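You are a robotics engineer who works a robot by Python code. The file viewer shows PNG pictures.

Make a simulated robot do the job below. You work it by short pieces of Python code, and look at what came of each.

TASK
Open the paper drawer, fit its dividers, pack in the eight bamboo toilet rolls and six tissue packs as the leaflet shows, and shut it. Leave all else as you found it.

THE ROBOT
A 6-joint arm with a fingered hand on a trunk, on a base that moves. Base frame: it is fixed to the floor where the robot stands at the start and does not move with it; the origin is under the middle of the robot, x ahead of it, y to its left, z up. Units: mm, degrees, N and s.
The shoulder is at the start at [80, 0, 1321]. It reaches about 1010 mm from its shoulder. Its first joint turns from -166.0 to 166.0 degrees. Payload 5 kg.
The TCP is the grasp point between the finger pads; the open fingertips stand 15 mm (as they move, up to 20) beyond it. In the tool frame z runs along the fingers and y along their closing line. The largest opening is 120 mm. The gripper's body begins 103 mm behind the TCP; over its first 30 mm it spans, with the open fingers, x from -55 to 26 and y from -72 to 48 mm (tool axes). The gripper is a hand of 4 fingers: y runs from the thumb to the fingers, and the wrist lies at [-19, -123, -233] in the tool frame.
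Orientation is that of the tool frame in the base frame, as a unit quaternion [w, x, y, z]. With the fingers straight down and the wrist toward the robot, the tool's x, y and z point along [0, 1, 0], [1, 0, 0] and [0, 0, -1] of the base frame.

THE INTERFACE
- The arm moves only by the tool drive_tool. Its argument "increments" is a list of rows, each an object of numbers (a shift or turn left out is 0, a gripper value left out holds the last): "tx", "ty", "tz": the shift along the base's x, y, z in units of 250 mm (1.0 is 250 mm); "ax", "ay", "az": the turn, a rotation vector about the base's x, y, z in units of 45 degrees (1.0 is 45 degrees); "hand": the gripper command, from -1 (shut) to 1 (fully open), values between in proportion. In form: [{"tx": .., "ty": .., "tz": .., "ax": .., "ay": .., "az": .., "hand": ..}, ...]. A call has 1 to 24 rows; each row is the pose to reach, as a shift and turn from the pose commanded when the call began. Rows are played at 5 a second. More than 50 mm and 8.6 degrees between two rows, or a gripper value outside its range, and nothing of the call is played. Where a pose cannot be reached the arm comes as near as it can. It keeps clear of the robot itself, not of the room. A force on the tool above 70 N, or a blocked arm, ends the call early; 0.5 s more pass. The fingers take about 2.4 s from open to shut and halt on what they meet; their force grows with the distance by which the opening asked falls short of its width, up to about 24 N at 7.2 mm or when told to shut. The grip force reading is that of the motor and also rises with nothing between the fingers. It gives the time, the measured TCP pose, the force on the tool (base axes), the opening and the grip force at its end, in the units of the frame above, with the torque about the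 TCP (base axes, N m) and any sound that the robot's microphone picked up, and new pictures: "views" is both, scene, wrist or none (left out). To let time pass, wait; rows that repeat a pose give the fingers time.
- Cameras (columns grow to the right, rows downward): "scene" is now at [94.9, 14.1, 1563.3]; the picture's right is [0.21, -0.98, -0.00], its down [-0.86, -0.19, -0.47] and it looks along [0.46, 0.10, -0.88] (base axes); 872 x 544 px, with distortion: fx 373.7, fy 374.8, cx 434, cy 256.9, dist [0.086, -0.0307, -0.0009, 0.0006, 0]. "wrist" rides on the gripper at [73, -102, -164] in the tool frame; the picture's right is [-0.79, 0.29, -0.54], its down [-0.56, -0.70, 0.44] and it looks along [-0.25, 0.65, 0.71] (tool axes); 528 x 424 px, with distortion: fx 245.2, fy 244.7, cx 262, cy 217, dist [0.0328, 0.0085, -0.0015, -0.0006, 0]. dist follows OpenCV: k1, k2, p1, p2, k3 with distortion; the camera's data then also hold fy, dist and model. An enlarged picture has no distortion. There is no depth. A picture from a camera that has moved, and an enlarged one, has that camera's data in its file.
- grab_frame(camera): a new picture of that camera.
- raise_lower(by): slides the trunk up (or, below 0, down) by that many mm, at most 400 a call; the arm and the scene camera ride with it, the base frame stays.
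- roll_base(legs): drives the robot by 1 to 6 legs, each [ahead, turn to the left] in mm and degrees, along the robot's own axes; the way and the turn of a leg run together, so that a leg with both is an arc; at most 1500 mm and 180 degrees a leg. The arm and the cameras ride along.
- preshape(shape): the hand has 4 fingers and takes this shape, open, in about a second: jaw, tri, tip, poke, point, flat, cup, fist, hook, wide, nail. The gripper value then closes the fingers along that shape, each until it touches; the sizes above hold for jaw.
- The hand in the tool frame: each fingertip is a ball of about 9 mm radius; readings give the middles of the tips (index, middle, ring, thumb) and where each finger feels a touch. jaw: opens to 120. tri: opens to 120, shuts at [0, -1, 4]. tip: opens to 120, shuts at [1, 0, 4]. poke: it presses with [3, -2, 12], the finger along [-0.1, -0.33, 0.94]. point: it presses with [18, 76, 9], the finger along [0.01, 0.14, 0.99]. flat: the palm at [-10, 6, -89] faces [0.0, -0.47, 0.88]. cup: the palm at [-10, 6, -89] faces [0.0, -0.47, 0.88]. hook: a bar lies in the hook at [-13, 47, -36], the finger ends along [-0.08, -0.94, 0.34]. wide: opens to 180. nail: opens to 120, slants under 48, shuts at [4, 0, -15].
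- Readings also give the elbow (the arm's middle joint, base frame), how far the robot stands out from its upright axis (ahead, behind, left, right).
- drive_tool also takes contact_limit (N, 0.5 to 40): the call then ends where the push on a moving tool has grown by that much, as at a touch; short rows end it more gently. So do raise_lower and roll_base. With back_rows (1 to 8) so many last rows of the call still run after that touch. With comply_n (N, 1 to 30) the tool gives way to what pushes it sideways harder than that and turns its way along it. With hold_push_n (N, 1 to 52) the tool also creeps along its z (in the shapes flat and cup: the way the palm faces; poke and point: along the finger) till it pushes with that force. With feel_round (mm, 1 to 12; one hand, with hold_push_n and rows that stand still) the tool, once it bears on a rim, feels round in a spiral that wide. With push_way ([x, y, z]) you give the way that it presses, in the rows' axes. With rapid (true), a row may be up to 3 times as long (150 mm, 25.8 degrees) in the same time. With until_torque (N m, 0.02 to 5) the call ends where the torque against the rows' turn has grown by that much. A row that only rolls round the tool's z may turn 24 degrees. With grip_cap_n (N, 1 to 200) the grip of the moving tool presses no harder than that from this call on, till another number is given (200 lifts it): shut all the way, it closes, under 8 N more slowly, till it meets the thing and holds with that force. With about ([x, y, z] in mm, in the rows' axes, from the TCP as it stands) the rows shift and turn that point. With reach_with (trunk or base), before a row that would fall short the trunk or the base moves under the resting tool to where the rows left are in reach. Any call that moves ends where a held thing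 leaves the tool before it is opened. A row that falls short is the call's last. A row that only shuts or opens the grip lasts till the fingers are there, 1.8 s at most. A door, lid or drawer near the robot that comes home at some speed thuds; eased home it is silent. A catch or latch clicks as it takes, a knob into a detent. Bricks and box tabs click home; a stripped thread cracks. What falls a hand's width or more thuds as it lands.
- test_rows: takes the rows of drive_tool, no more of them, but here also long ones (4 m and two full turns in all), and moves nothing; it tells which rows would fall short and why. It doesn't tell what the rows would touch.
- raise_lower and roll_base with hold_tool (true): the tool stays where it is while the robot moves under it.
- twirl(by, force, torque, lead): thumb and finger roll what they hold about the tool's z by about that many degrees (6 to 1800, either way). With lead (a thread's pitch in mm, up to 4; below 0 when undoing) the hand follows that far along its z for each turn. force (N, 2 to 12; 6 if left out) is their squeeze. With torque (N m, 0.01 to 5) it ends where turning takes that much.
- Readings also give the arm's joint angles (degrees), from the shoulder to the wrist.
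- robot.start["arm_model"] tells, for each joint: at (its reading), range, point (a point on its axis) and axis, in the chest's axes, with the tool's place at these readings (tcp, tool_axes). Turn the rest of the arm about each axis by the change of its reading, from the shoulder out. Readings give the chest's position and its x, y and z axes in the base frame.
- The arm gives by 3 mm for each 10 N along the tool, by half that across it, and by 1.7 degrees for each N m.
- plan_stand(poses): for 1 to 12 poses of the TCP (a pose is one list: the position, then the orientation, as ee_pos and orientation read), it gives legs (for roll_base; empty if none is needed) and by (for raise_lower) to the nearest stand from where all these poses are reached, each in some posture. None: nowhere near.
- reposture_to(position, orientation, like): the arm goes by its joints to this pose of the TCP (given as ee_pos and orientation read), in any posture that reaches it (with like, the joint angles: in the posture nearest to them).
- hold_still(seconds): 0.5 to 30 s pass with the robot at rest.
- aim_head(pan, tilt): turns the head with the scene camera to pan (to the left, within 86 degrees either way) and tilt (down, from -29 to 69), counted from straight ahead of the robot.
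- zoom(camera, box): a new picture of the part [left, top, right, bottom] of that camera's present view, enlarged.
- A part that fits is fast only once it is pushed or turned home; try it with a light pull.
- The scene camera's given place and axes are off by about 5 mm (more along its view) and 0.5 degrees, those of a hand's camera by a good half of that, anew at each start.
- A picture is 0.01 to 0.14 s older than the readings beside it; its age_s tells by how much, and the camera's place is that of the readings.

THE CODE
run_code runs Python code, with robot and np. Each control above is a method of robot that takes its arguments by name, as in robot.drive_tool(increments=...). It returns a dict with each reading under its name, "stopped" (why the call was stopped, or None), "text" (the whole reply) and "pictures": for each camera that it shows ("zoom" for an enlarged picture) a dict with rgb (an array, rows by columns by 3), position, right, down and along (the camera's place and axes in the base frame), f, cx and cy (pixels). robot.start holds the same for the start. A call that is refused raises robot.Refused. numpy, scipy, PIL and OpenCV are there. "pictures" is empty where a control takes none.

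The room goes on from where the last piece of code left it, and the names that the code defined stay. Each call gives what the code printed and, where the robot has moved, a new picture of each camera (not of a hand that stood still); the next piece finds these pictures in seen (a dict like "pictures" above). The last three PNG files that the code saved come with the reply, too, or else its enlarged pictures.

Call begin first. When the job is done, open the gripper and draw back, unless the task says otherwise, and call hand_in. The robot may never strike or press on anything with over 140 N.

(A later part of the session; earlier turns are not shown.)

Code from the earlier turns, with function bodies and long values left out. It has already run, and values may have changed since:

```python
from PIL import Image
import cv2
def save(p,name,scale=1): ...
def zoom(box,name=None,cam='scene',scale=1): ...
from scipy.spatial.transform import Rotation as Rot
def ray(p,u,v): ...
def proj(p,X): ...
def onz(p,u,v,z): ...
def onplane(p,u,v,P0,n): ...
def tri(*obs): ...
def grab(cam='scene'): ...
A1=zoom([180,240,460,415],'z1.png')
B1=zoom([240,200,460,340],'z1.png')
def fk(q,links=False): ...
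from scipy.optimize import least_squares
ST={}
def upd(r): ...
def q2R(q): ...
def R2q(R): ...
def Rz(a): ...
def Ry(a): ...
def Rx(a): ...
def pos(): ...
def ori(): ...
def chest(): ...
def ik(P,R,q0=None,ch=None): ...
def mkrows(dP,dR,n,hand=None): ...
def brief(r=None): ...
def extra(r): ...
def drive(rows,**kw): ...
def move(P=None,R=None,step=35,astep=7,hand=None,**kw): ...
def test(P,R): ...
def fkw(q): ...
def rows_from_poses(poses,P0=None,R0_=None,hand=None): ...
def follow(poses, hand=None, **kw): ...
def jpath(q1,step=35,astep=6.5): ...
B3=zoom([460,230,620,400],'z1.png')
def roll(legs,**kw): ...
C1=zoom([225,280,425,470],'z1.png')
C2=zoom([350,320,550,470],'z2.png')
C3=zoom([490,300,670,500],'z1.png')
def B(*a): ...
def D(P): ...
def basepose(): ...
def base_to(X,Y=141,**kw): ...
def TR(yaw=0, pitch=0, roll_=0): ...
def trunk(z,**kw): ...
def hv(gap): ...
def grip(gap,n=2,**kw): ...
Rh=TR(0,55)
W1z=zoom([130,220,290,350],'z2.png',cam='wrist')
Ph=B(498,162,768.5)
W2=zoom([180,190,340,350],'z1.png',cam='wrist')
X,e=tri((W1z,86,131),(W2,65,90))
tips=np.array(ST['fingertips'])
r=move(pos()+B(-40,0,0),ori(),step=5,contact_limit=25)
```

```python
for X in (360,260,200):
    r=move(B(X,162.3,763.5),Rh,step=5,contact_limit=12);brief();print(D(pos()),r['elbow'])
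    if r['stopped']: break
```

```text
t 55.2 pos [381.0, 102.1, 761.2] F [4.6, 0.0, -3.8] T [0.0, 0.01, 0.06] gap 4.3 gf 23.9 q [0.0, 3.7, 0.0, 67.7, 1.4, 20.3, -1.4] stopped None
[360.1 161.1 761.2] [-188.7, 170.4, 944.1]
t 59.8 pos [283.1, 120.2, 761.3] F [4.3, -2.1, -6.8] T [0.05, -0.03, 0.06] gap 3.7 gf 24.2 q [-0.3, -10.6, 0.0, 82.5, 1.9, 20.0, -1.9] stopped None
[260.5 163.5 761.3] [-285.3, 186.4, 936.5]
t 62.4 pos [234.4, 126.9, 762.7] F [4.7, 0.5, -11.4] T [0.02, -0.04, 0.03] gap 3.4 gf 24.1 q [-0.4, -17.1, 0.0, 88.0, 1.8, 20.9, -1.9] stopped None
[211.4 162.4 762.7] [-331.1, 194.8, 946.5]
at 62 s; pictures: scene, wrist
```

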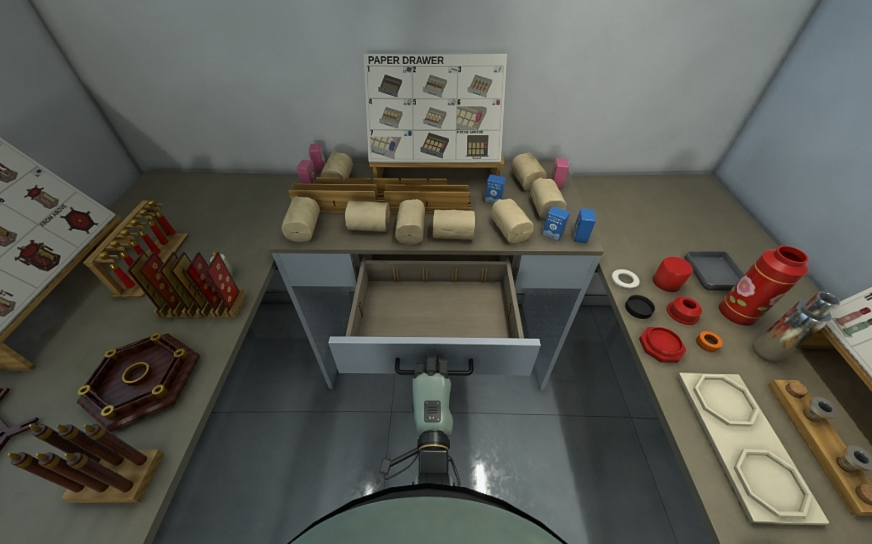

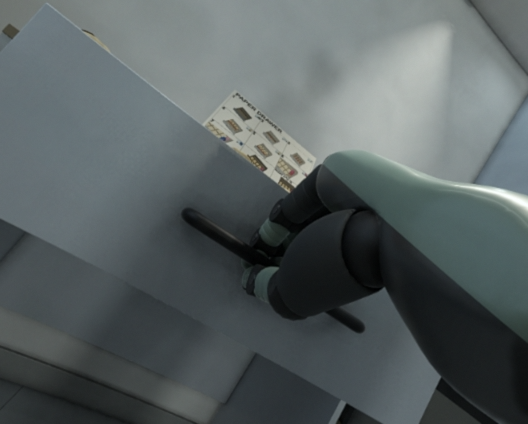

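```python
print(r['text'])
grip(40,3);brief();print(D(pos()))
W3=zoom([180,190,340,350],'z1.png',cam='wrist')
for uv in [(150,148)]:
    pass
r=roll([[-150,0]]);print(basepose(),D(pos()))
W4=zoom([130,190,330,350],'z2.png',cam='wrist')
E2=zoom([320,180,550,350],'z3.png')
```

```text
clock: 62.4
ee_pos: [234.4, 126.9, 762.7]
orientation: [0.35, 0.674, 0.578, 0.298]
wrist_force: [4.7, 0.5, -11.4]
ft_torque: [0.02, -0.04, 0.03]
finger_gap: 3.4
grip_force: 24.1
shape: jaw
fingertips: [[8.6, 7.9, 3.0], [-13.0, 8.2, 3.2], [-36.0, 11.9, -0.1], [0.0, -6.9, 1.9]]
touch: [[8.7, 5.7, -5.2], [-13.7, 4.5, -4.7], [-34.6, 6.3, -6.2], [1.0, -2.6, -6.0]]
joint angles: [-0.4, -17.1, 0.0, 88.0, 1.8, 20.9, -1.9]
elbow: [-331.1, 194.8, 946.5]
out of reach, approached as far as the arm can: row 12 (row 12: the arm would meet the robot's body; short by 8.0 mm and 0.0 degrees)
joints allow a turn about the tool's z of: [0.0, 0.0]
trunk travel left (down, up): [-625.0, 215.0]
robot x, y, heading: [-330.0, 191.4, -8.6]
stands out: [591.0, 296.0, 338.0, 338.0]
chest position: [-327.1, 192.2, 1344.8]
chest axes: [[0.9888, -0.1495, -0.0019], [0.1495, 0.9888, -0.0003], [0.0019, 0.0, 1.0]]
head pan, tilt: [0.0, 45.0]
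t 65.5 pos [232.6, 127.7, 758.5] F [-4.7, 1.5, -1.8] T [0.03, -0.16, -0.04] gap 41.0 gf 0.0 q [-0.5, -16.9, 0.0, 87.3, 2.4, 21.1, -2.5] stopped None
[209.5 162.9 758.5]
base [-475.1, 216.0, -8.5] None []
(array([-503.3,  138.1]), 0.5999999999999996) [ 65.4 162.5 758.7]
at 67 s; pictures: scene, wrist, z1.png, z2.png, z3.png
```

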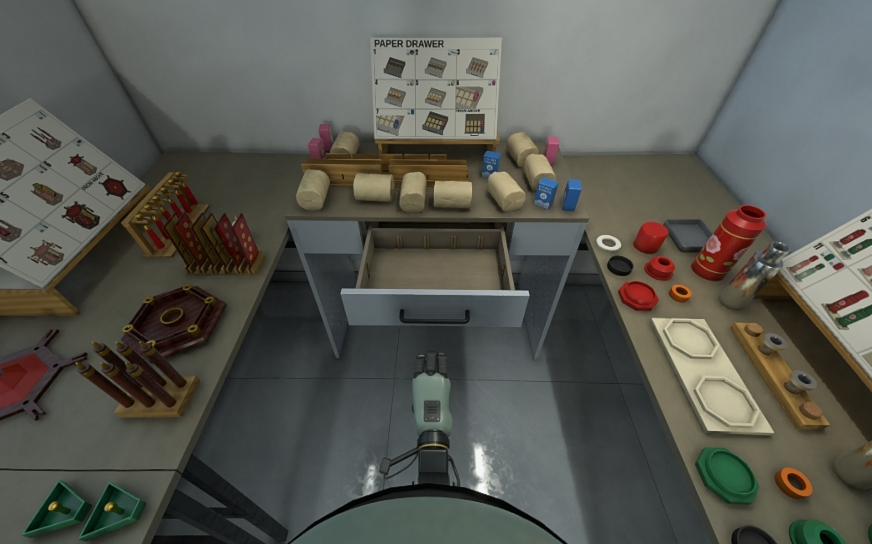

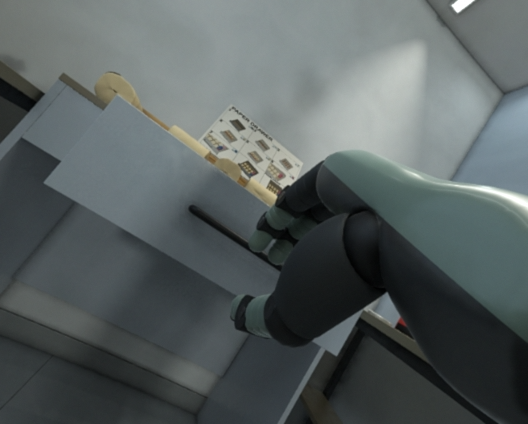

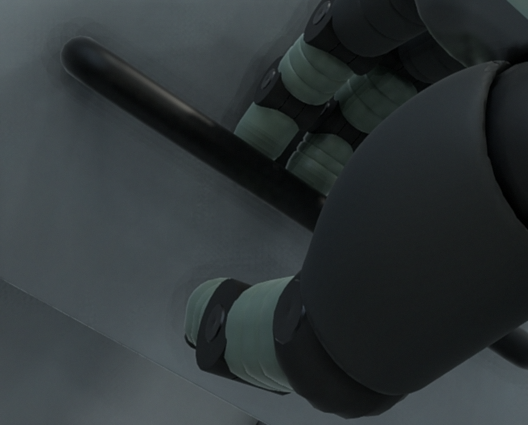

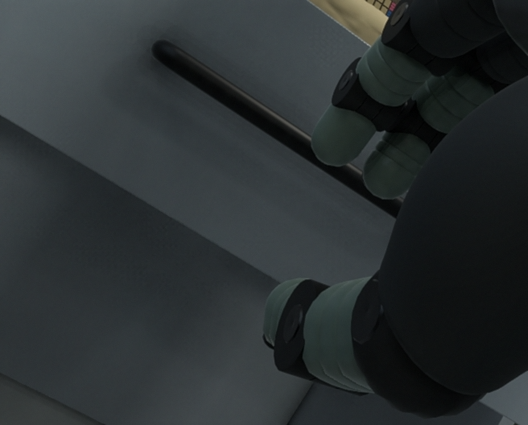

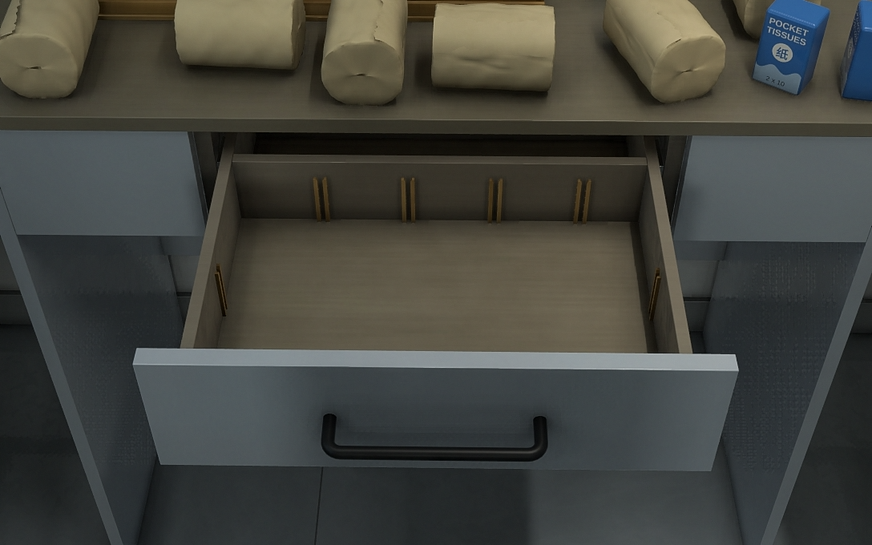

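```python
STD={'stopped','text','clock','ee_pos','orientation','wrist_force','ft_torque','finger_gap','grip_force','shape','fingertips','joint angles','elbow','trunk travel left (down, up)','robot x, y, heading','stands out','chest position','chest axes','head pan, tilt','pictures','mean force','touch',"joints allow a turn about the tool's z of"}
def extra(r):
    return [l for l in r['text'].split('\n') if l.split(':')[0] not in STD]
def upd(r):
    ST.pop('touch',None);ST.pop('mean force',None)
    for k in r:
        if k not in('pictures',): ST[k]=r[k]
    return r
X,e=tri((W3,80,55),(W4,163,50),(E2,330,449));print(D(X),e)
print(D(onz(E2,435,453,766)))
Ph=B(207,162,765)
move(Ph-50*Rh[:,2],Rh,hand=hv(44))
r=move(Ph,Rh,step=5,contact_limit=6);brief();print(D(pos()))
W2=zoom([180,190,340,350],'z1.png',cam='wrist')
```

```text
[208.7 233.5 767.1] [1.  0.4 1.4]
[206.3 143.4 766. ]
t 70.9 pos [231.3, 127.4, 763.0] F [0.2, -0.1, 0.3] T [0.01, 0.03, 0.03] gap 43.6 gf 0.1 q [-0.2, 3.2, 0.0, 68.1, 2.7, 20.8, -2.3] stopped None
[208.2 162.4 763. ]
at 71 s; pictures: scene, wrist, z1.png
```

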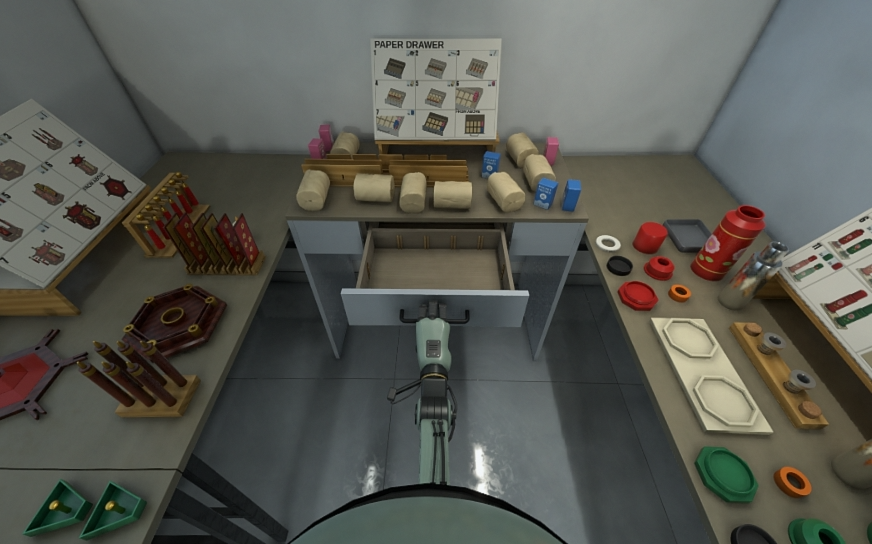

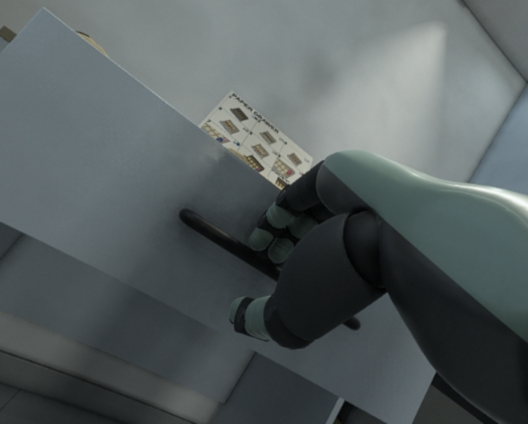

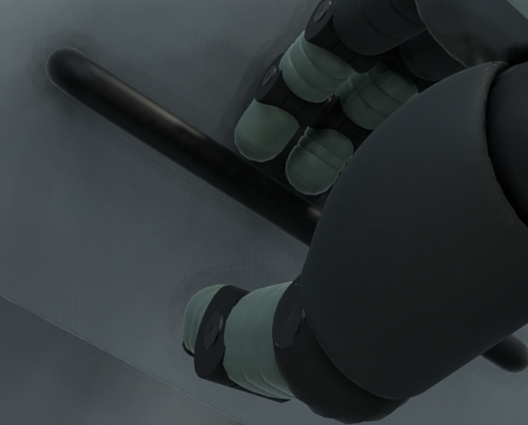

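```python
move(pos()+[0,0,2],Rh)
r=grip(0,3);brief()
for X in (170,130,90):
    r=move(B(X,162.3,763.5),Rh,step=3,contact_limit=10);brief();print(D(pos()))
    if r['stopped']: break
```

```text
t 74.1 pos [231.9, 126.4, 761.5] F [4.4, -1.2, -0.8] T [0.01, 0.0, 0.01] gap 1.6 gf 23.7 q [-0.2, 3.3, 0.0, 68.0, 2.6, 20.5, -2.7] stopped None
  >> stopped in row 9: the force on the tool changed by as much as was asked; the commanded pose now lies on the row's line, as far along as the tool got ["stopped in row 9: the force on the tool changed by as much as was asked; the commanded pose now lies on the row's line, as far along as the tool got"]
t 76.5 pos [214.9, 130.0, 758.3] F [9.1, -1.4, 0.2] T [0.02, 0.07, 0.05] gap 1.6 gf 23.5 q [-0.1, 0.8, 0.0, 70.7, 1.5, 20.3, -1.4] stopped stopped in row 9: the force on the tool changed by as much as was asked; the commanded pose now lies on the row's line, as far along as the tool got
[191.6 162.4 758.3]
at 76 s; pictures: scene, wrist
```

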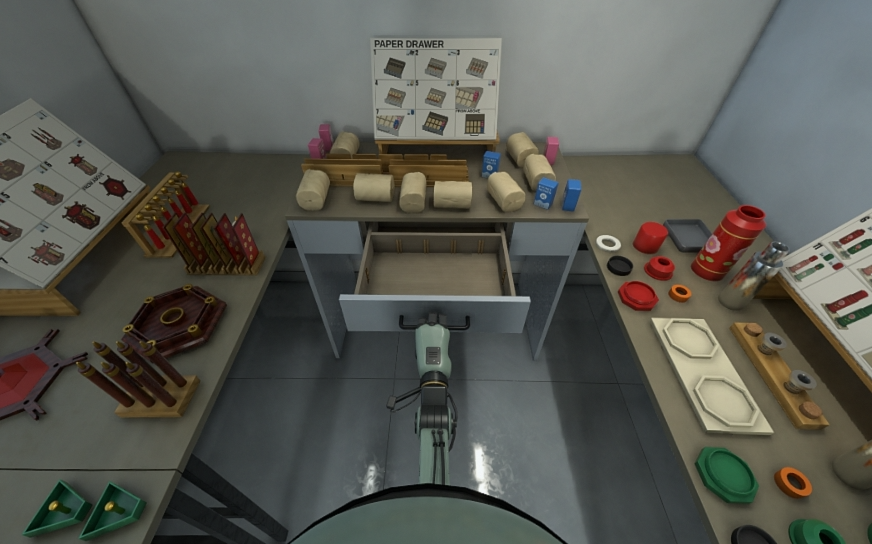

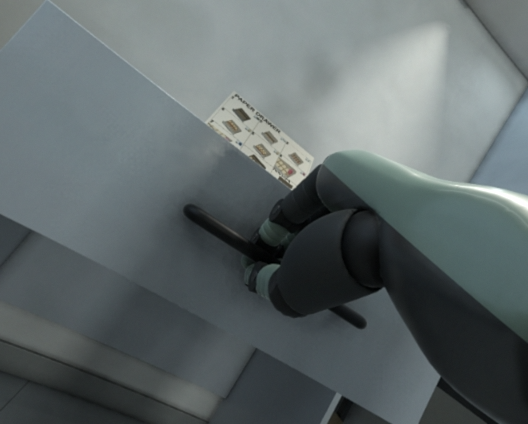

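```python
r=move(pos()+B(-8,0,0),ori(),step=1,contact_limit=6);brief();print(D(pos()))
move(pos()+B(2,0,0),ori());brief()
grip(50,3);brief()
move(pos()+[0,0,4],Rh);
move(pos()-70*Rh[:,2],Rh,step=10);brief();print(D(pos()))
```

```text
>> stopped in row 5: the force on the tool changed by as much as was asked; the commanded pose now lies on the row's line, as far along as the tool got ["stopped in row 5: the force on the tool changed by as much as was asked; the commanded pose now lies on the row's line, as far along as the tool got"]
t 78.0 pos [214.7, 130.6, 757.5] F [7.6, -1.7, 0.0] T [0.01, 0.04, 0.03] gap 1.6 gf 23.6 q [-0.1, 1.0, 0.0, 70.2, 1.5, 20.5, -1.4] stopped stopped in row 5: the force on the tool changed by as much as was asked; the commanded pose now lies on the row's line, as far along as the tool got
[191.3 162.9 757.5]
t 78.5 pos [215.1, 130.4, 757.7] F [3.6, 1.0, -0.4] T [-0.01, -0.01, 0.02] gap 1.4 gf 24.1 q [0.0, 1.1, 0.0, 70.2, 1.2, 20.4, -1.1] stopped None
t 80.8 pos [213.7, 129.4, 760.9] F [-4.5, 0.5, -1.5] T [0.0, -0.08, -0.04] gap 52.2 gf 0.0 q [0.0, 0.7, 0.0, 70.7, 1.6, 20.6, -1.4] stopped None
t 83.6 pos [160.0, 139.4, 805.9] F [0.5, 0.0, -0.4] T [-0.02, 0.01, 0.03] gap 48.5 gf 0.0 q [-0.2, -9.5, 0.0, 89.3, 3.3, 12.1, -3.2] stopped None
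[135.9 163.  805.9]
at 84 s; pictures: scene, wrist
```

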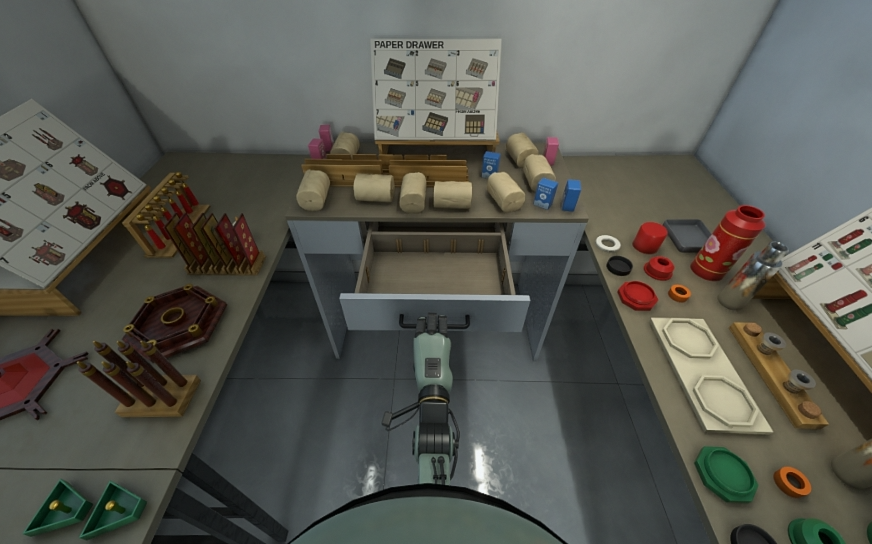

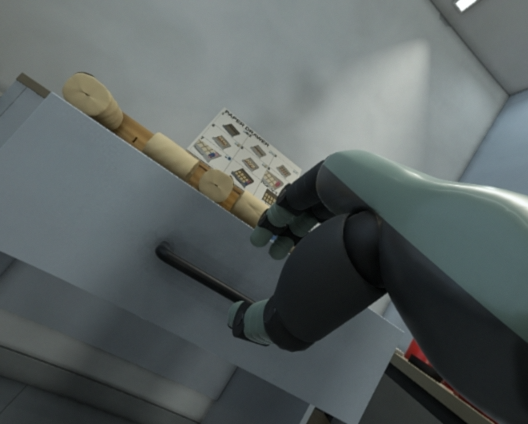

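```python
E3=zoom([320,190,550,350])
trunk(1550)
path=jpath([0,0,0,125,0,-85,0]);print(D(np.array([p for p,R in path])))
follow(path);brief()
E4=zoom([320,230,550,390])
r=base_to(-130)
follow(jpath([-55,0,0,125,0,-85,0]));brief()
F0=grab()
```

```text
chest [-476.8, 215.1, 1547.8]
[[ 145.7  164.3 1013.1]
 [ 149.9  166.5 1017.4]
 [ 147.8  167.7 1023.3]
 [ 139.5  167.9 1030.9]
 [ 125.1  167.3 1040.1]
 [ 105.   166.1 1051. ]
 [  79.6  164.3 1063.6]
 [  49.1  162.4 1077.7]]
t 88.6 pos [75.4, 153.8, 1077.5] F [-0.6, 0.4, -0.4] T [0.01, -0.02, -0.02] gap 48.4 gf 0.0 q [0.0, -0.3, 0.0, 125.3, 0.1, -84.8, 0.5] stopped None
base [-112.9, 158.5, -8.8] None []
desk frame (array([-136.5,  138.6]), 0.29999999999999893)
t 94.1 pos [280.1, 503.1, 1079.7] F [0.1, -0.3, 0.6] T [0.0, -0.02, -0.01] gap 48.4 gf 0.0 q [-55.0, 0.1, 0.0, 125.1, -0.3, -85.2, 0.1] stopped None
at 94 s; pictures: scene, wrist, 092_zoom.png, 095_zoom.png
```

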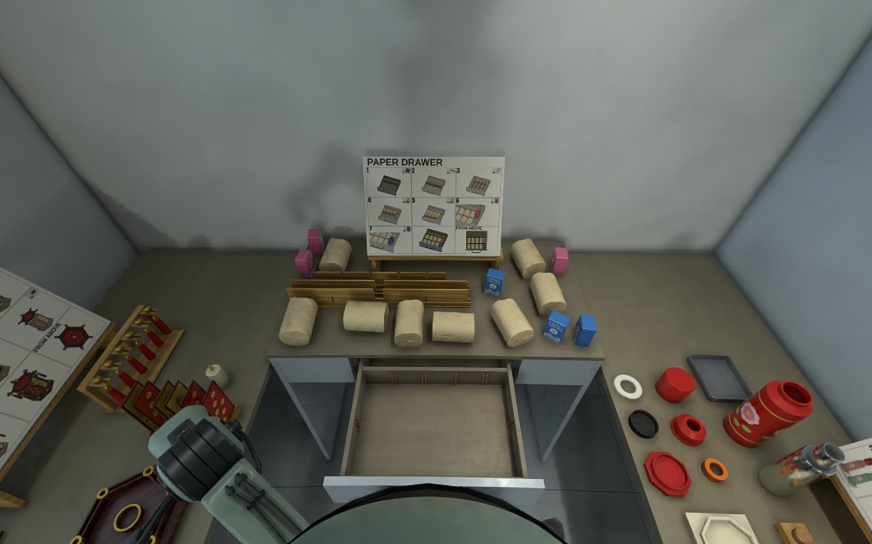

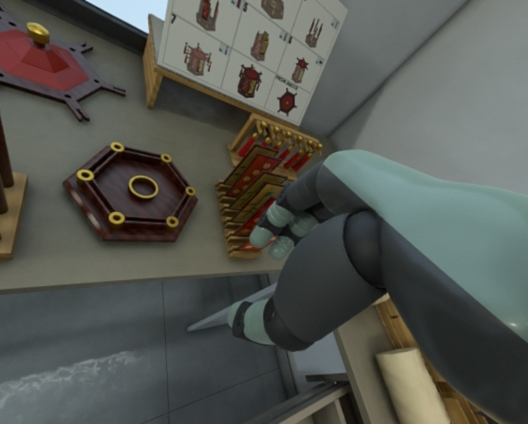

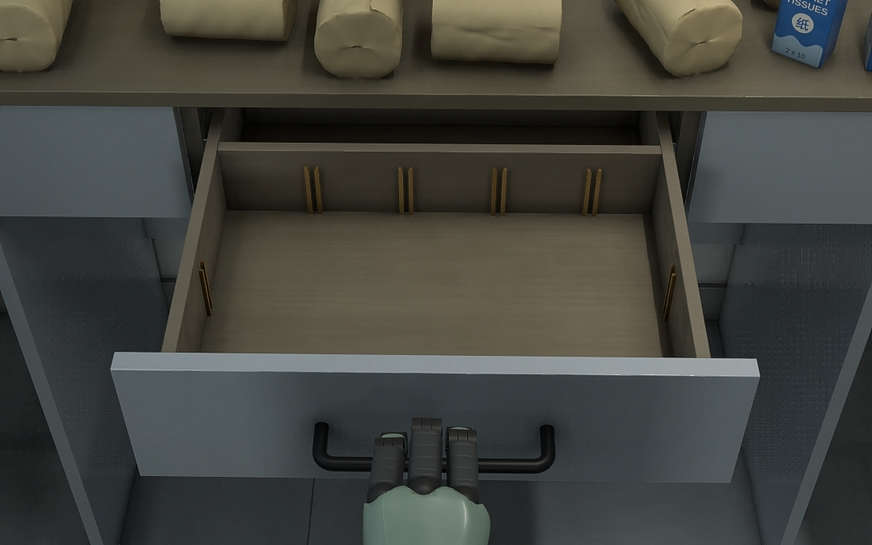

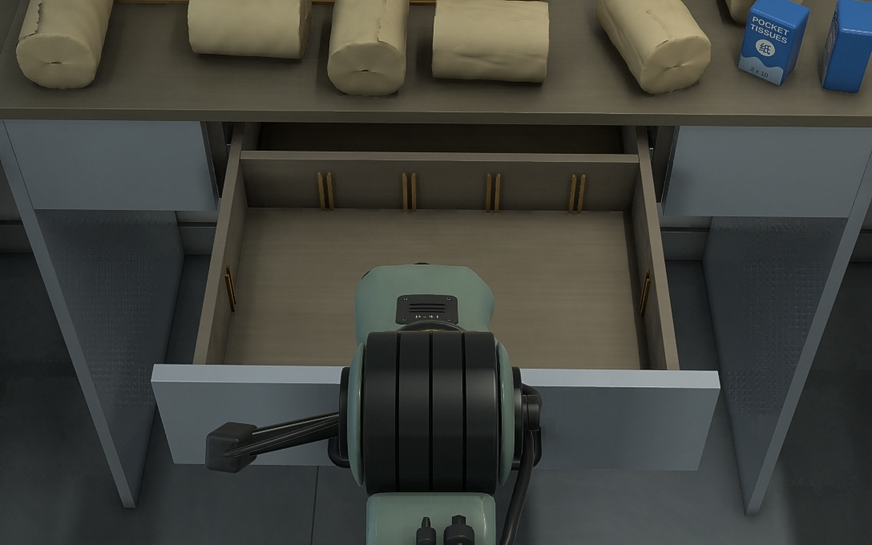

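```python
def zoom3(pts,cam='scene',name=None,margin=6,minw=0,p=None):
    p=p or grab(cam)
    uv=np.atleast_2d(proj(p,np.atleast_2d(pts)));H,Wd=p['rgb'].shape[:2]
    lo=uv.min(0)-margin;hi=uv.max(0)+margin
    c=(lo+hi)/2;w=max(hi[0]-lo[0],(hi[1]-lo[1])*Wd/H,minw);h=w*H/Wd
    box=[max(0,c[0]-w/2),max(0,c[1]-h/2),min(Wd,c[0]+w/2),min(H,c[1]+h/2)]
    return zoom([int(round(b)) for b in box],name,cam)
LEAF=B([[821,358,973],[821,-70,973],[955,350,1245],[955,-65,1245]])
F1=zoom([315,350,555,500],'z1.png')
F2=zoom([345,360,445,440],'z2.png')
F3=zoom([435,360,535,440],'z3.png')
CAL=[]
for pan,tilt in [(0,45),(30,30),(-30,30),(0,15),(0,58)]:
    r=upd(robot.aim_head(pan=pan,tilt=tilt))
    CAL.append(('scene',zoom3(LEAF,p=r['pictures']['scene'])))
r=upd(robot.aim_head(pan=0,tilt=45))
```

```text
at 102 s; pictures: scene, wrist, z1.png, z2.png, z3.png
```

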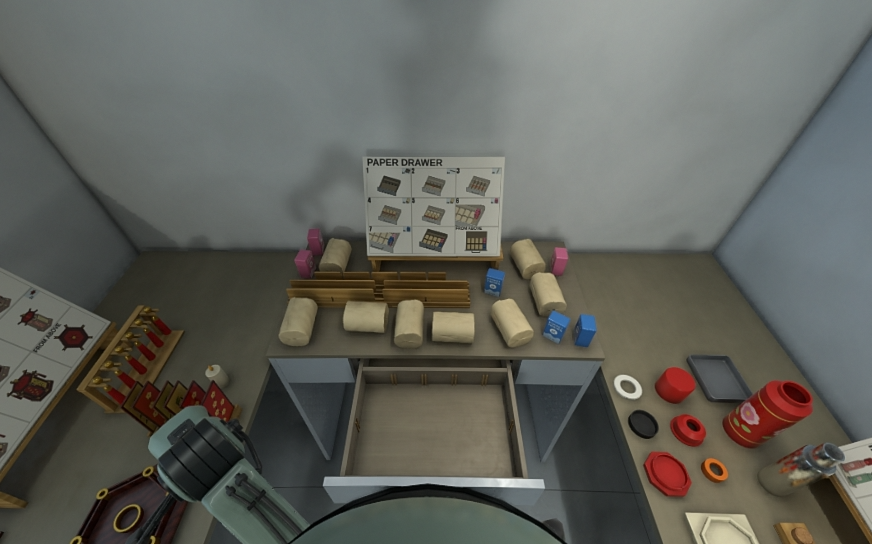

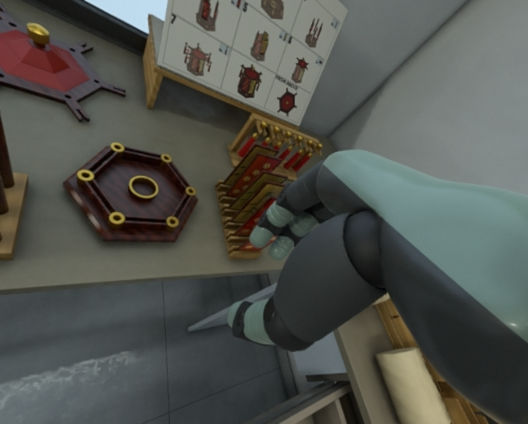

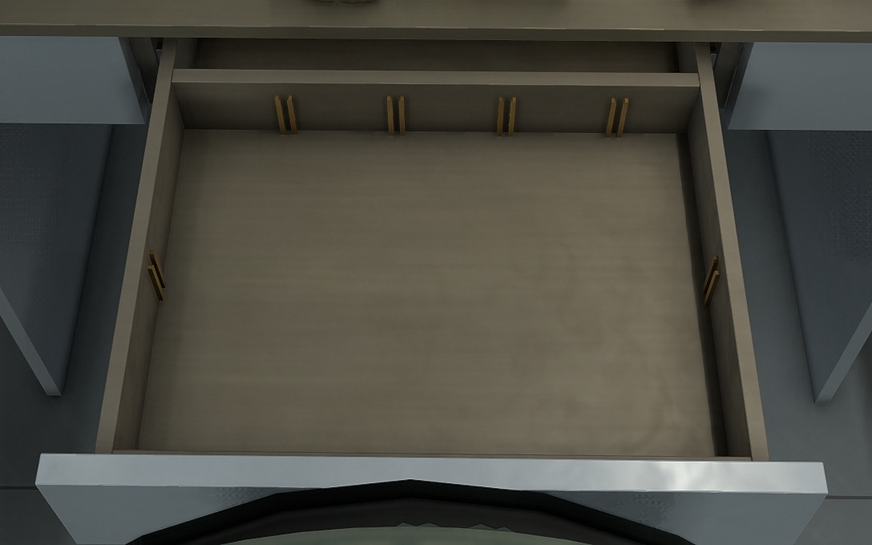

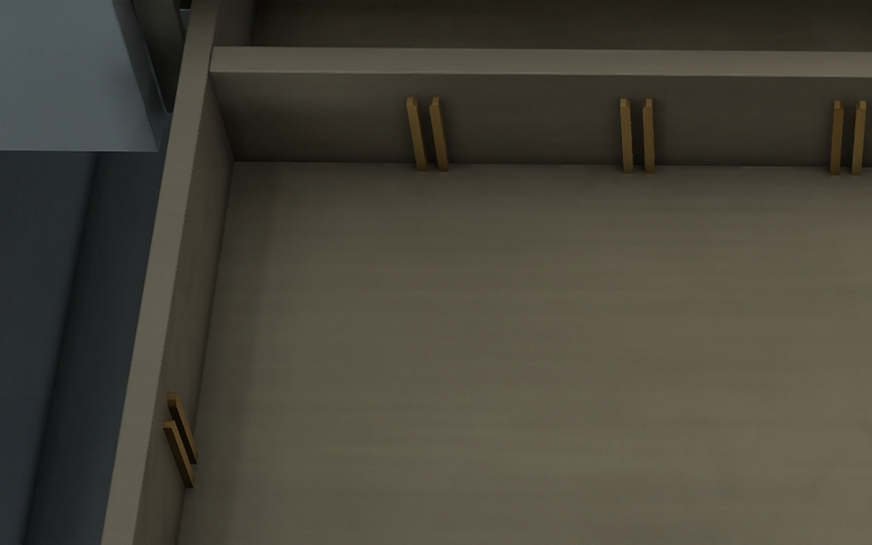

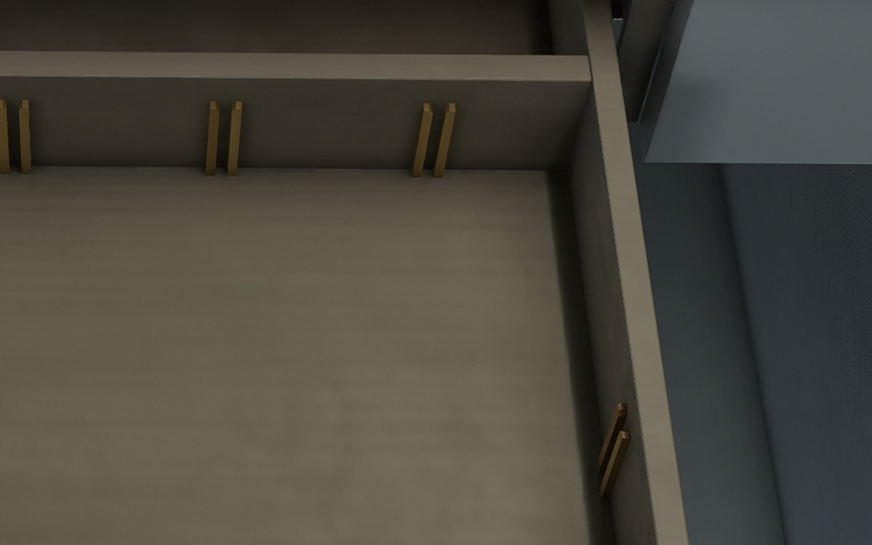

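```python
def bestik(P,R,ch=None,qref=None):
    qref=np.array(ST['joint angles'] if qref is None else qref,float)
    best=None
    for s in [qref,[0,20,0,70,0,-60,0],[0,10,0,90,40,-80,-60],[0,10,0,90,-40,-80,60],[0,40,0,30,70,-70,-120],[0,40,0,30,-70,-70,120]]:
        q,e=ik(P,R,s,ch)
        cost=e*100+np.abs(q-qref).sum()*0.1+(50 if q[5]>0 else 0)
        if best is None or cost<best[0]: best=(cost,q,e)
        if e<0.1 and q[5]<0 and s is qref: break
    return best[1],best[2]
HANDPTS=np.array([[0,0,15],[8,80,14],[-45,80,10],[0,-80,12],[-60,60,-100],[29,60,-100],[29,-72,-110],[-60,-72,-110],[73,-102,-164],[95,-110,-170]],float)
def pathinfo(path):
    pts=np.array([D(P+HANDPTS@R.T) for P,R in path]).reshape(-1,3)
    return 'n=%d zmin %.0f X %.0f..%.0f Y %.0f..%.0f'%(len(path),pts[:,2].min(),pts[:,0].min(),pts[:,0].max(),pts[:,1].min(),pts[:,1].max()),pts
def jgo(P,R,zmin=990,hand=None,fix=True,**kw):
    q,e=bestik(P,R)
    if e>1: raise Exception('no ik %s %.1f'%(q,e))
    path=jpath(q,**{k:kw.pop(k) for k in ('step','astep') if k in kw});s,pts=pathinfo(path)
    if pts[:,2].min()<zmin: raise Exception('low path '+s)
    r=follow(path,hand=hand,**kw)
    if fix and not r['stopped']: r=move(P,R)
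    return r
poses=[(B(560,140,1120),TR(0,10)),(B(540,-20,1120),TR(25,25)),(B(540,320,1120),TR(-40,15)),(B(520,140,1050),TR(0,30,30)),(B(600,140,1100),TR(-30,10,-30)),(B(640,200,1060),TR(-20,0,0))]
for P,R in poses: print(*bestik(P,R))
```

```text
[  2.8  16.9   0.  107.4   1.9 -77.4  -2.1] 1.716711486307141e-13
[ 32.9  19.1   0.   95.3  50.1 -76.3 -52.4] 2.867053994957618e-13
[-31.6  25.2   0.   91.6 -48.6 -93.3  58.2] 6.014723192002155e-13
[ 19.9   2.7   0.   96.   59.2 -50.9 -35.8] 1.7002555675670676e-13
[-15.7  33.7   0.   72.4 -52.3 -87.8  31.3] 2.367812399688988e-13
[ -7.9  32.    0.   76.6 -17.1 -75.6  27.6] 3.8371915498410703e-13
at 102 s; pictures: none, as the robot has not moved
```

```python
def mosaic(ps,name,cols=3,w=440):
    ims=[Image.fromarray(np.asarray(p['rgb'] if isinstance(p,dict) else p).astype(np.uint8)) for p in ps]
    ims=[im.resize((w,int(im.height*w/im.width))) for im in ims]
    h=max(im.height for im in ims);rows=(len(ims)+cols-1)//cols
    M=Image.new('RGB',(w*cols,h*rows))
    for i,im in enumerate(ims): M.paste(im,((i%cols)*w,(i//cols)*h))
    M.save(name)
for P,R in poses:
    jgo(P,R);upd(robot.hold_still(seconds=0.5))
    p=zoom3(LEAF,'wrist');p['tcp']=(pos(),ori())
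    CAL.append(('wrist',p))
mosaic([p for c,p in CAL if c=='wrist'],'z1.png')
```

```text
Traceback (most recent call last):
  File "code33", line 9, in <module>
    jgo(P,R);upd(robot.hold_still(seconds=0.5))
    ~~~^^^^^
  File "code32", line 18, in jgo
    if pts[:,2].min()<zmin: raise Exception('low path '+s)
                            ^^^^^^^^^^^^^^^^^^^^^^^^^^^^^^
Exception: low path n=14 zmin 975 X 327..616 Y 33..472
at 114 s; pictures: scene, wrist, 119_zoom.png, 124_zoom.png, 129_zoom.png
```

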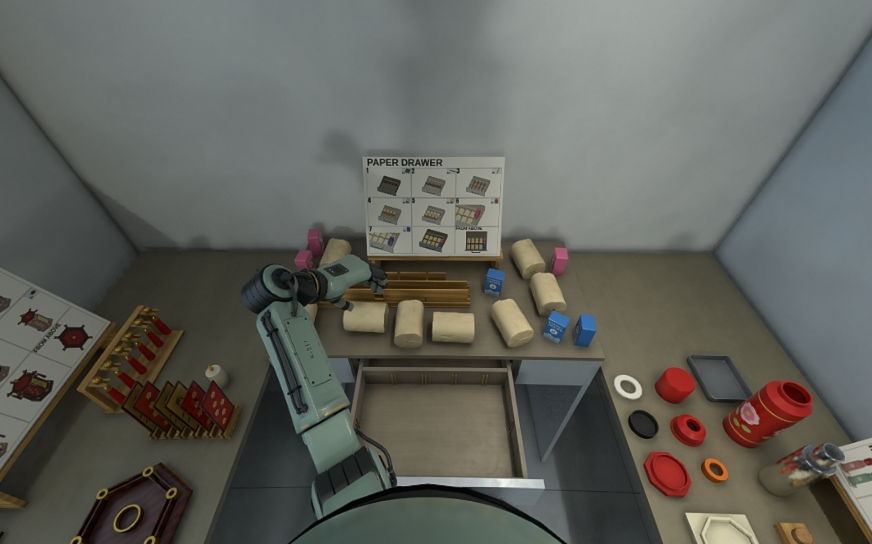

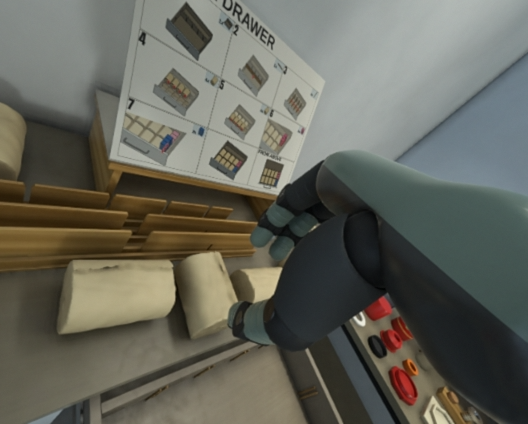

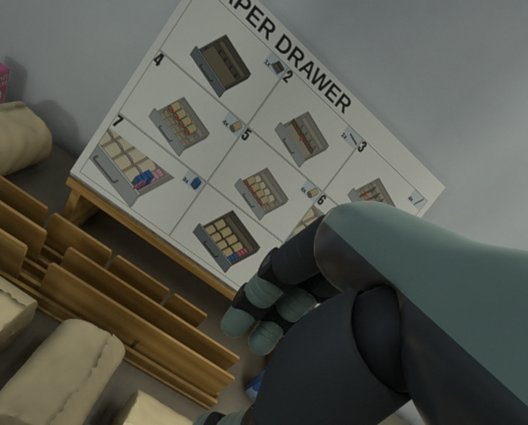

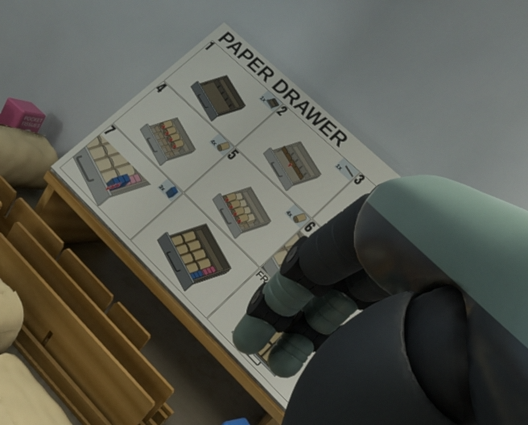

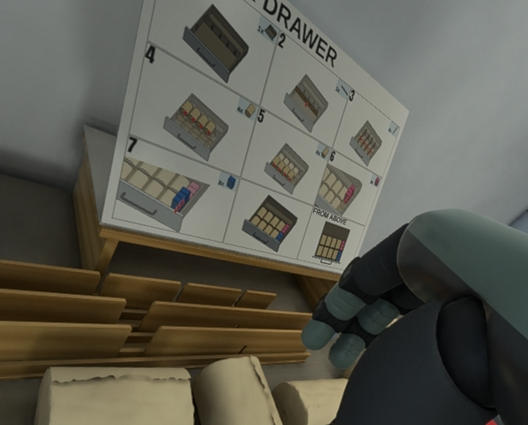

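```python
poses=[(B(520,140,1110),TR(0,30,30)),(B(600,140,1120),TR(-30,10,-30)),(B(640,200,1080),TR(-20,0,0)),(B(600,100,1100),TR(-60,20,0)),(B(560,-80,1100),TR(10,0,15))]
for P,R in poses:
    try:
        jgo(P,R);upd(robot.hold_still(seconds=0.5))
    except Exception as ex:
        print(ex);continue
    p=zoom3(LEAF,'wrist');p['tcp']=(pos(),ori())
    CAL.append(('wrist',p))
mosaic([p for c,p in CAL if c=='wrist'],'z1.png')
brief()
```

```text
t 132.9 pos [539.4, -168.3, 1099.7] F [0.2, 0.4, -1.1] T [0.01, 0.0, -0.03] gap 48.4 gf 0.0 q [32.5, 36.0, 0.0, 73.8, 33.9, -88.7, -31.3] stopped None
at 133 s; pictures: scene, wrist, z1.png
```

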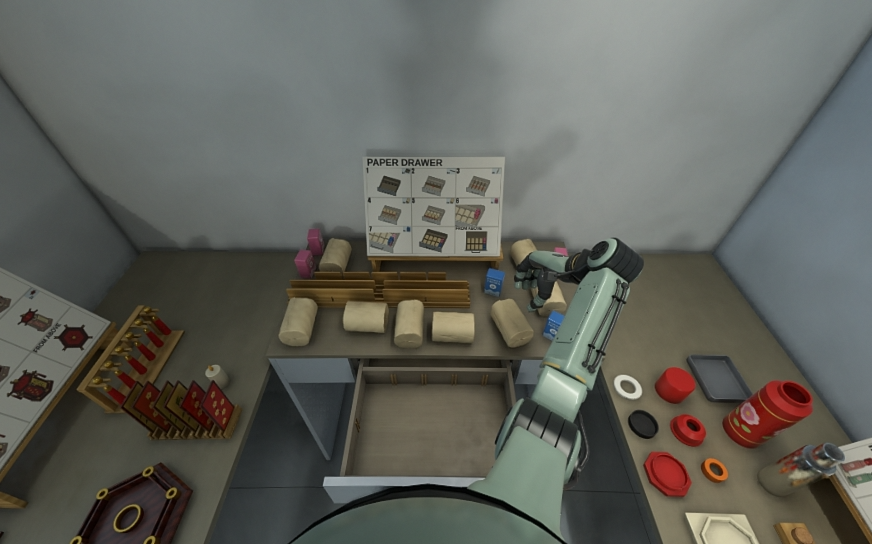

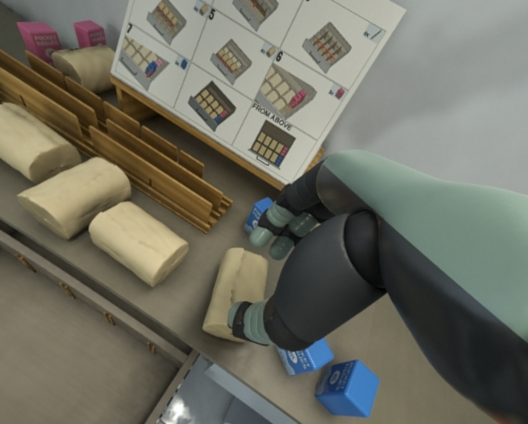

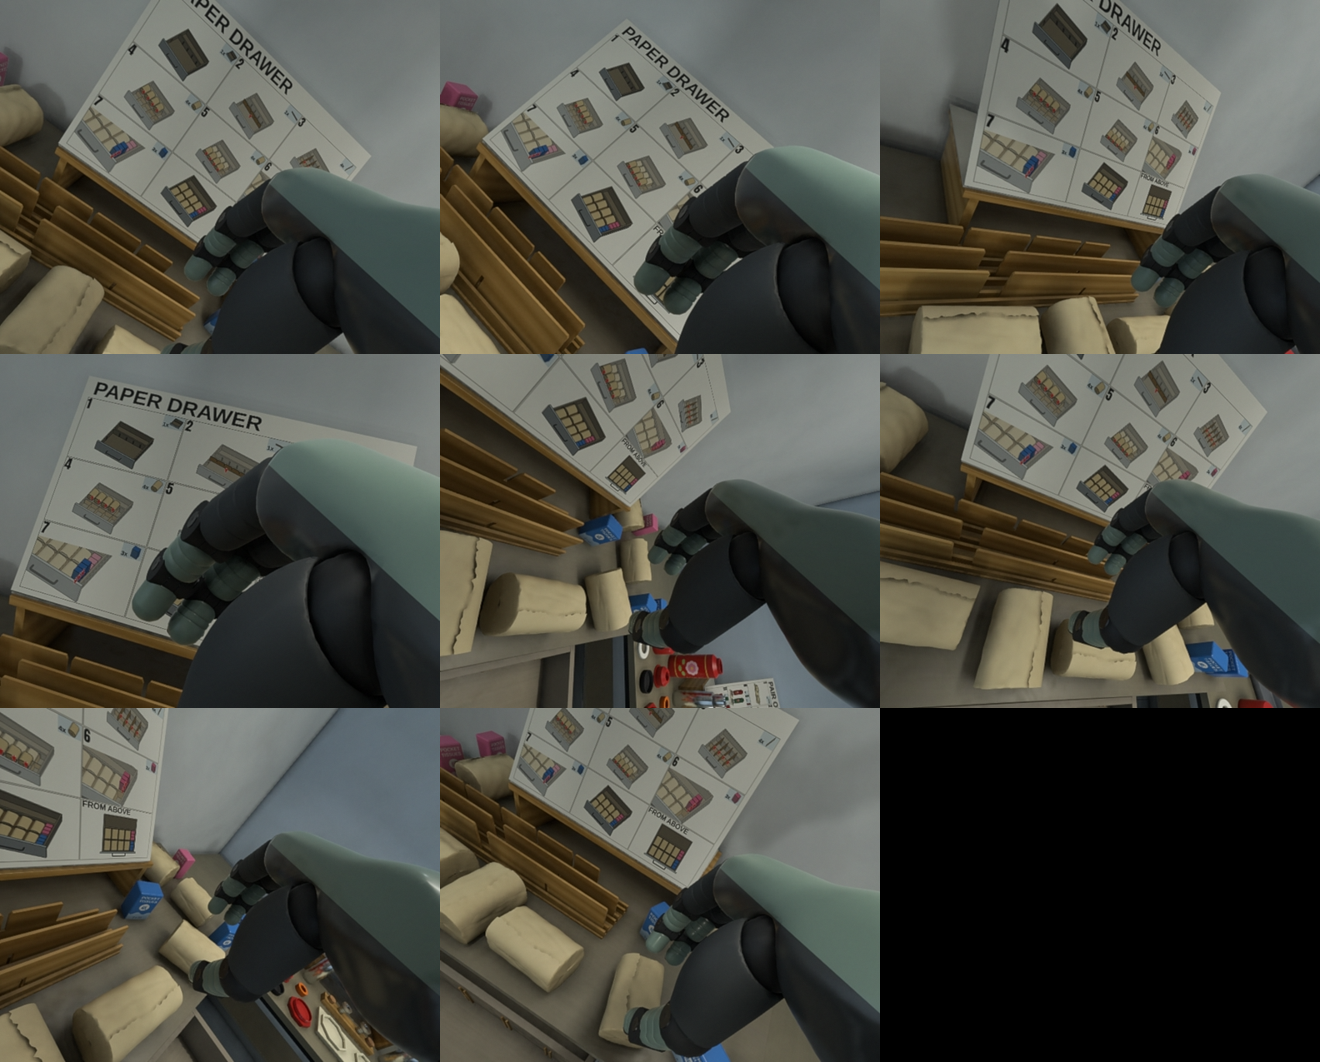

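```python
LO=B(955,352,1245);LU=B(0,-1,0);LV=B(821-955,0,973-1245);LV=LV/np.linalg.norm(LV)
S=2.0
def rectify(p):
    gx,gy=np.meshgrid(np.arange(-30*S,460*S),np.arange(-30*S,330*S))
    X=LO+gx[...,None]/S*LU+gy[...,None]/S*LV
    c=(X-p['position'])
    z=c@p['along'];u=(c@p['right'])/z*p['f']+p['cx'];v=(c@p['down'])/z*p.get('fy',p['f'])+p['cy']
    g=cv2.cvtColor(np.asarray(p['rgb']).astype(np.uint8),cv2.COLOR_RGB2GRAY)
    return cv2.remap(g,u.astype(np.float32),v.astype(np.float32),cv2.INTER_CUBIC),u,v
views=CAL+[('scene',A1),('scene',B1),('scene',C1),('scene',C2)]
sift=cv2.SIFT_create(contrastThreshold=0.02)
cl=cv2.createCLAHE(2.0,(4,4))
ref,_,_=rectify(CAL[0][1]);ref=cl.apply(ref)
mask=np.zeros_like(ref);mask[int(45*S):int(320*S),int(45*S):int(440*S)]=255
k0,d0=sift.detectAndCompute(ref,mask)
OBS=[]
for vi,(c,p) in enumerate(views):
    im,u,v=rectify(p);im=cl.apply(im)
    k,d=sift.detectAndCompute(im,None)
    m=cv2.BFMatcher().knnMatch(d0,d,k=2)
    m=[a for a,b in m if a.distance<0.8*b.distance and np.linalg.norm(np.subtract(k0[a.queryIdx].pt,k[a.trainIdx].pt))<60]
    a=np.float32([k0[x.queryIdx].pt for x in m]);b=np.float32([k[x.trainIdx].pt for x in m])
    H,inl=cv2.findHomography(a,b,cv2.RANSAC,1.5);inl=inl.ravel()>0
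    a,b=a[inl],b[inl]
    uu=cv2.remap(u.astype(np.float32),b[None,:,0],b[None,:,1],cv2.INTER_LINEAR)[0];vv=cv2.remap(v.astype(np.float32),b[None,:,0],b[None,:,1],cv2.INTER_LINEAR)[0]
    sel=np.random.RandomState(0).permutation(len(a))[:60]
    OBS.append((a[sel]/S-30,np.stack([uu,vv],1)[sel]))
    print(vi,c,len(m),inl.sum(),(b-a).mean(0)/S)
```

```text
0 scene 1933 1933 [0. 0.]
1 scene 764 606 [ 2.5 -1.9]
2 scene 667 537 [-1.3  0.9]
3 scene 832 640 [1.3 1.6]
4 scene 887 695 [-1.  -0.1]
5 wrist 225 185 [-1.1  6. ]
6 wrist 204 174 [4.2 7.3]
7 wrist 286 216 [-7.1  4.9]
8 wrist 158 128 [-0.   6.4]
9 wrist 156 104 [-3.7  4.5]
10 wrist 219 163 [-4.6  3.5]
11 wrist 171 125 [-6.8  2.8]
12 wrist 253 179 [-0.3  3.7]
13 scene 290 194 [-0.1 -1.1]
14 scene 299 212 [ 0.2 -0.9]
15 scene 233 178 [-0.1 -1.6]
16 scene 147 80 [ 0.1 -0.5]
at 133 s; pictures: none, as the robot has not moved
```

```python
def camR(p): return np.array([p['right'],p['down'],p['along']],float).T
def corr(p,e):
    R=camR(p);q=dict(p);q['position']=np.array(p['position'])+R@e[:3]
    R2=R@Rot.from_rotvec(np.radians(e[3:6])).as_matrix()
    q['right'],q['down'],q['along']=R2[:,0],R2[:,1],R2[:,2];return q
def pproj(p,X):
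    c=X-p['position'];z=c@p['along'];return np.stack([(c@p['right'])/z*p['f']+p['cx'],(c@p['down'])/z*p.get('fy',p['f'])+p['cy']],1)
def res(x,ret=False):
    es,ew,pl=x[:6],x[6:12],x[12:15]
    n=np.cross(LU,LV)+pl[0]*LU+pl[1]*LV;P0=LO+pl[2]*np.cross(LU,LV)
    p0=views[0][1];p0c=corr(p0,es);out=[]
    for (c,p),(a,b) in zip(views[1:],OBS[1:]):
        X=LO+a[:,:1]*LU+a[:,1:]*LV
        uv=pproj(p0,X)
        d=((uv[:,:1]-p0['cx'])/p0['f'])*p0c['right']+((uv[:,1:]-p0['cy'])/p0['f'])*p0c['down']+p0c['along']
        X=p0c['position']+d*(((P0-p0c['position'])@n)/(d@n))[:,None]
        pc=corr(p,es if c=='scene' else ew)
        dist=np.linalg.norm(X-pc['position'],axis=1)[:,None]
        out.append((pproj(pc,X)-b)/p['f']*dist)
    if ret: return out
    return np.r_[np.concatenate(out).ravel()*0.3,es[:3]/4,es[3:]/.4,ew[:3]/2.5,ew[3:]/.25]
s=least_squares(res,np.zeros(15))
print(np.round(s.x,2).tolist())
for (c,p),o,o0 in zip(views[1:],res(s.x,True),res(np.zeros(15),True)): print(c,o.mean(0).round(2).tolist(),o.std(0).round(2).tolist(),'before',o0.mean(0))
cov=np.linalg.inv(s.jac.T@s.jac);print(np.sqrt(np.diag(cov)).round(2).tolist())
```

```text
[2.03, 5.07, 1.97, 0.38, -0.1, 0.13, 3.87, -1.99, 2.54, 0.27, -0.04, 0.03, 0.0, 0.06, 16.69]
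scene [0.29, 0.46] [0.29, 0.22] before [-4.   1.1]
scene [0.35, -0.31] [0.24, 0.2] before [ 1.6 -1.5]
scene [0.19, -0.06] [0.15, 0.21] before [-1.4 -2. ]
scene [0.26, 0.21] [0.15, 0.16] before [1.1 0.3]
wrist [0.44, -0.64] [0.24, 0.29] before [ 5.3 -5. ]
wrist [0.04, -0.76] [0.23, 0.36] before [ 2.3 -7.8]
wrist [-0.5, 0.25] [0.25, 0.35] before [ 7.6 -2. ]
wrist [-0.69, 0.67] [0.27, 0.32] before [ 1.8 -6.2]
wrist [0.09, 0.03] [0.3, 0.24] before [ 5.6 -0.1]
wrist [0.19, 0.02] [0.31, 0.34] before [ 6.7 -1.2]
wrist [-0.01, 0.27] [0.31, 0.48] before [ 9.  -0.9]
wrist [0.47, 0.05] [0.32, 0.37] before [ 2.3 -4.6]
scene [0.28, 0.0] [0.18, 0.15] before [0.  1.2]
scene [0.02, 0.34] [0.16, 0.17] before [-0.3  1. ]
scene [0.32, 0.3] [0.15, 0.2] before [0.1 1.6]
scene [0.23, 0.11] [0.19, 0.17] before [-0.1  0.5]
[0.92, 1.09, 0.36, 0.05, 0.05, 0.02, 0.93, 0.77, 0.52, 0.08, 0.09, 0.07, 0.0, 0.0, 1.01]
at 133 s; pictures: none, as the robot has not moved
```

```python
ES,EW=s.x[:6].copy(),s.x[6:12].copy()
def fixp(p,cam):
    if p.get('fixed'): return p
    q=corr(p,ES if cam=='scene' else EW);q['fixed']=True;return q
for nm in 'A0 A1 A2 A3 A4 B0 B1 B2 B3 C0 C1 C2 C3 C4 C5 E0 E1 E2 E3 E4 F0 F1 F2 F3'.split(): globals()[nm]=fixp(globals()[nm],'scene')
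CALF=[(c,fixp(p,c)) for c,p in CAL]
def grab(cam='scene'):
    return fixp(robot.grab_frame(camera=cam)['pictures'][cam],cam)
def zoom(box,name=None,cam='scene',scale=1):
    p=fixp(robot.zoom(camera=cam,box=box)['pictures']['zoom'],cam)
    if name: save(p,name,scale)
    return p
def T(*obs):
    X,e=tri(*obs);return D(X).round(1).tolist(),round(float(e.max()),1)
print('back wall top front L',T((F2,211,72),(E3,219,150),(E4,241,159)))
print('back wall top front R',T((F3,591,81),(E3,662,154),(E4,639,163)))
print('floor back L',T((F2,234,161),(E3,227,210),(E4,248,207)))
print('floor back R',T((F3,570,170),(E3,651,214),(E4,629,212)))
print('front panel TL',T((F1,36,485),(E3,111,369),(E4,151,382)))
print('front panel TR',T((F1,828,493),(E3,760,376),(E4,720,388)))
print('g1 top',T((F2,423,99),(E3,312,167),(E4,324.5,173)))
print('g4 top',T((F3,439.5,105),(E3,594.5,169),(E4,579,175)))
print('div',T((A1,192,251),(B1,138,266),(C1,245,288)),T((A1,807,257),(B1,781,273),(C1,809,231)))
print('desk corner R',T((C3,643,514),(B3,621,507)))
jgo(B(330,250,1030),TR(-70,-5),zmin=950);brief()
G0=grab('wrist');save(G0,'z1.png',2)
```

```text
back wall top front L ([518.7, 350.7, 806.2], 0.4)
back wall top front R ([517.3, -67.4, 805.3], 0.3)
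floor back L ([519.5, 351.8, 727.0], 0.3)
floor back R ([517.4, -66.7, 726.3], 1.7)
front panel TL ([224.9, 390.8, 840.6], 0.5)
front panel TR ([223.1, -103.4, 840.3], 0.1)
g1 top ([517.6, 263.9, 786.2], 0.3)
g4 top ([515.8, -5.7, 787.2], 0.2)
div ([717.4, 591.3, 934.9], 0.4) ([786.2, 108.2, 935.1], 0.5)
desk corner R ([533.5, -331.2, 858.4], 0.5)
Traceback (most recent call last):
  File "code37", line 25, in <module>
    jgo(B(330,250,1030),TR(-70,-5),zmin=950);brief()
    ~~~^^^^^^^^^^^^^^^^^^^^^^^^^^^^^^^^^^^^^
  File "code32", line 16, in jgo
    if e>1: raise Exception('no ik %s %.1f'%(q,e))
            ^^^^^^^^^^^^^^^^^^^^^^^^^^^^^^^^^^^^^^
Exception: no ik [ -30.2    2.5    0.   115.   -36.1 -115.    83.1] 14.1
at 133 s; pictures: none, as the robot has not moved
```

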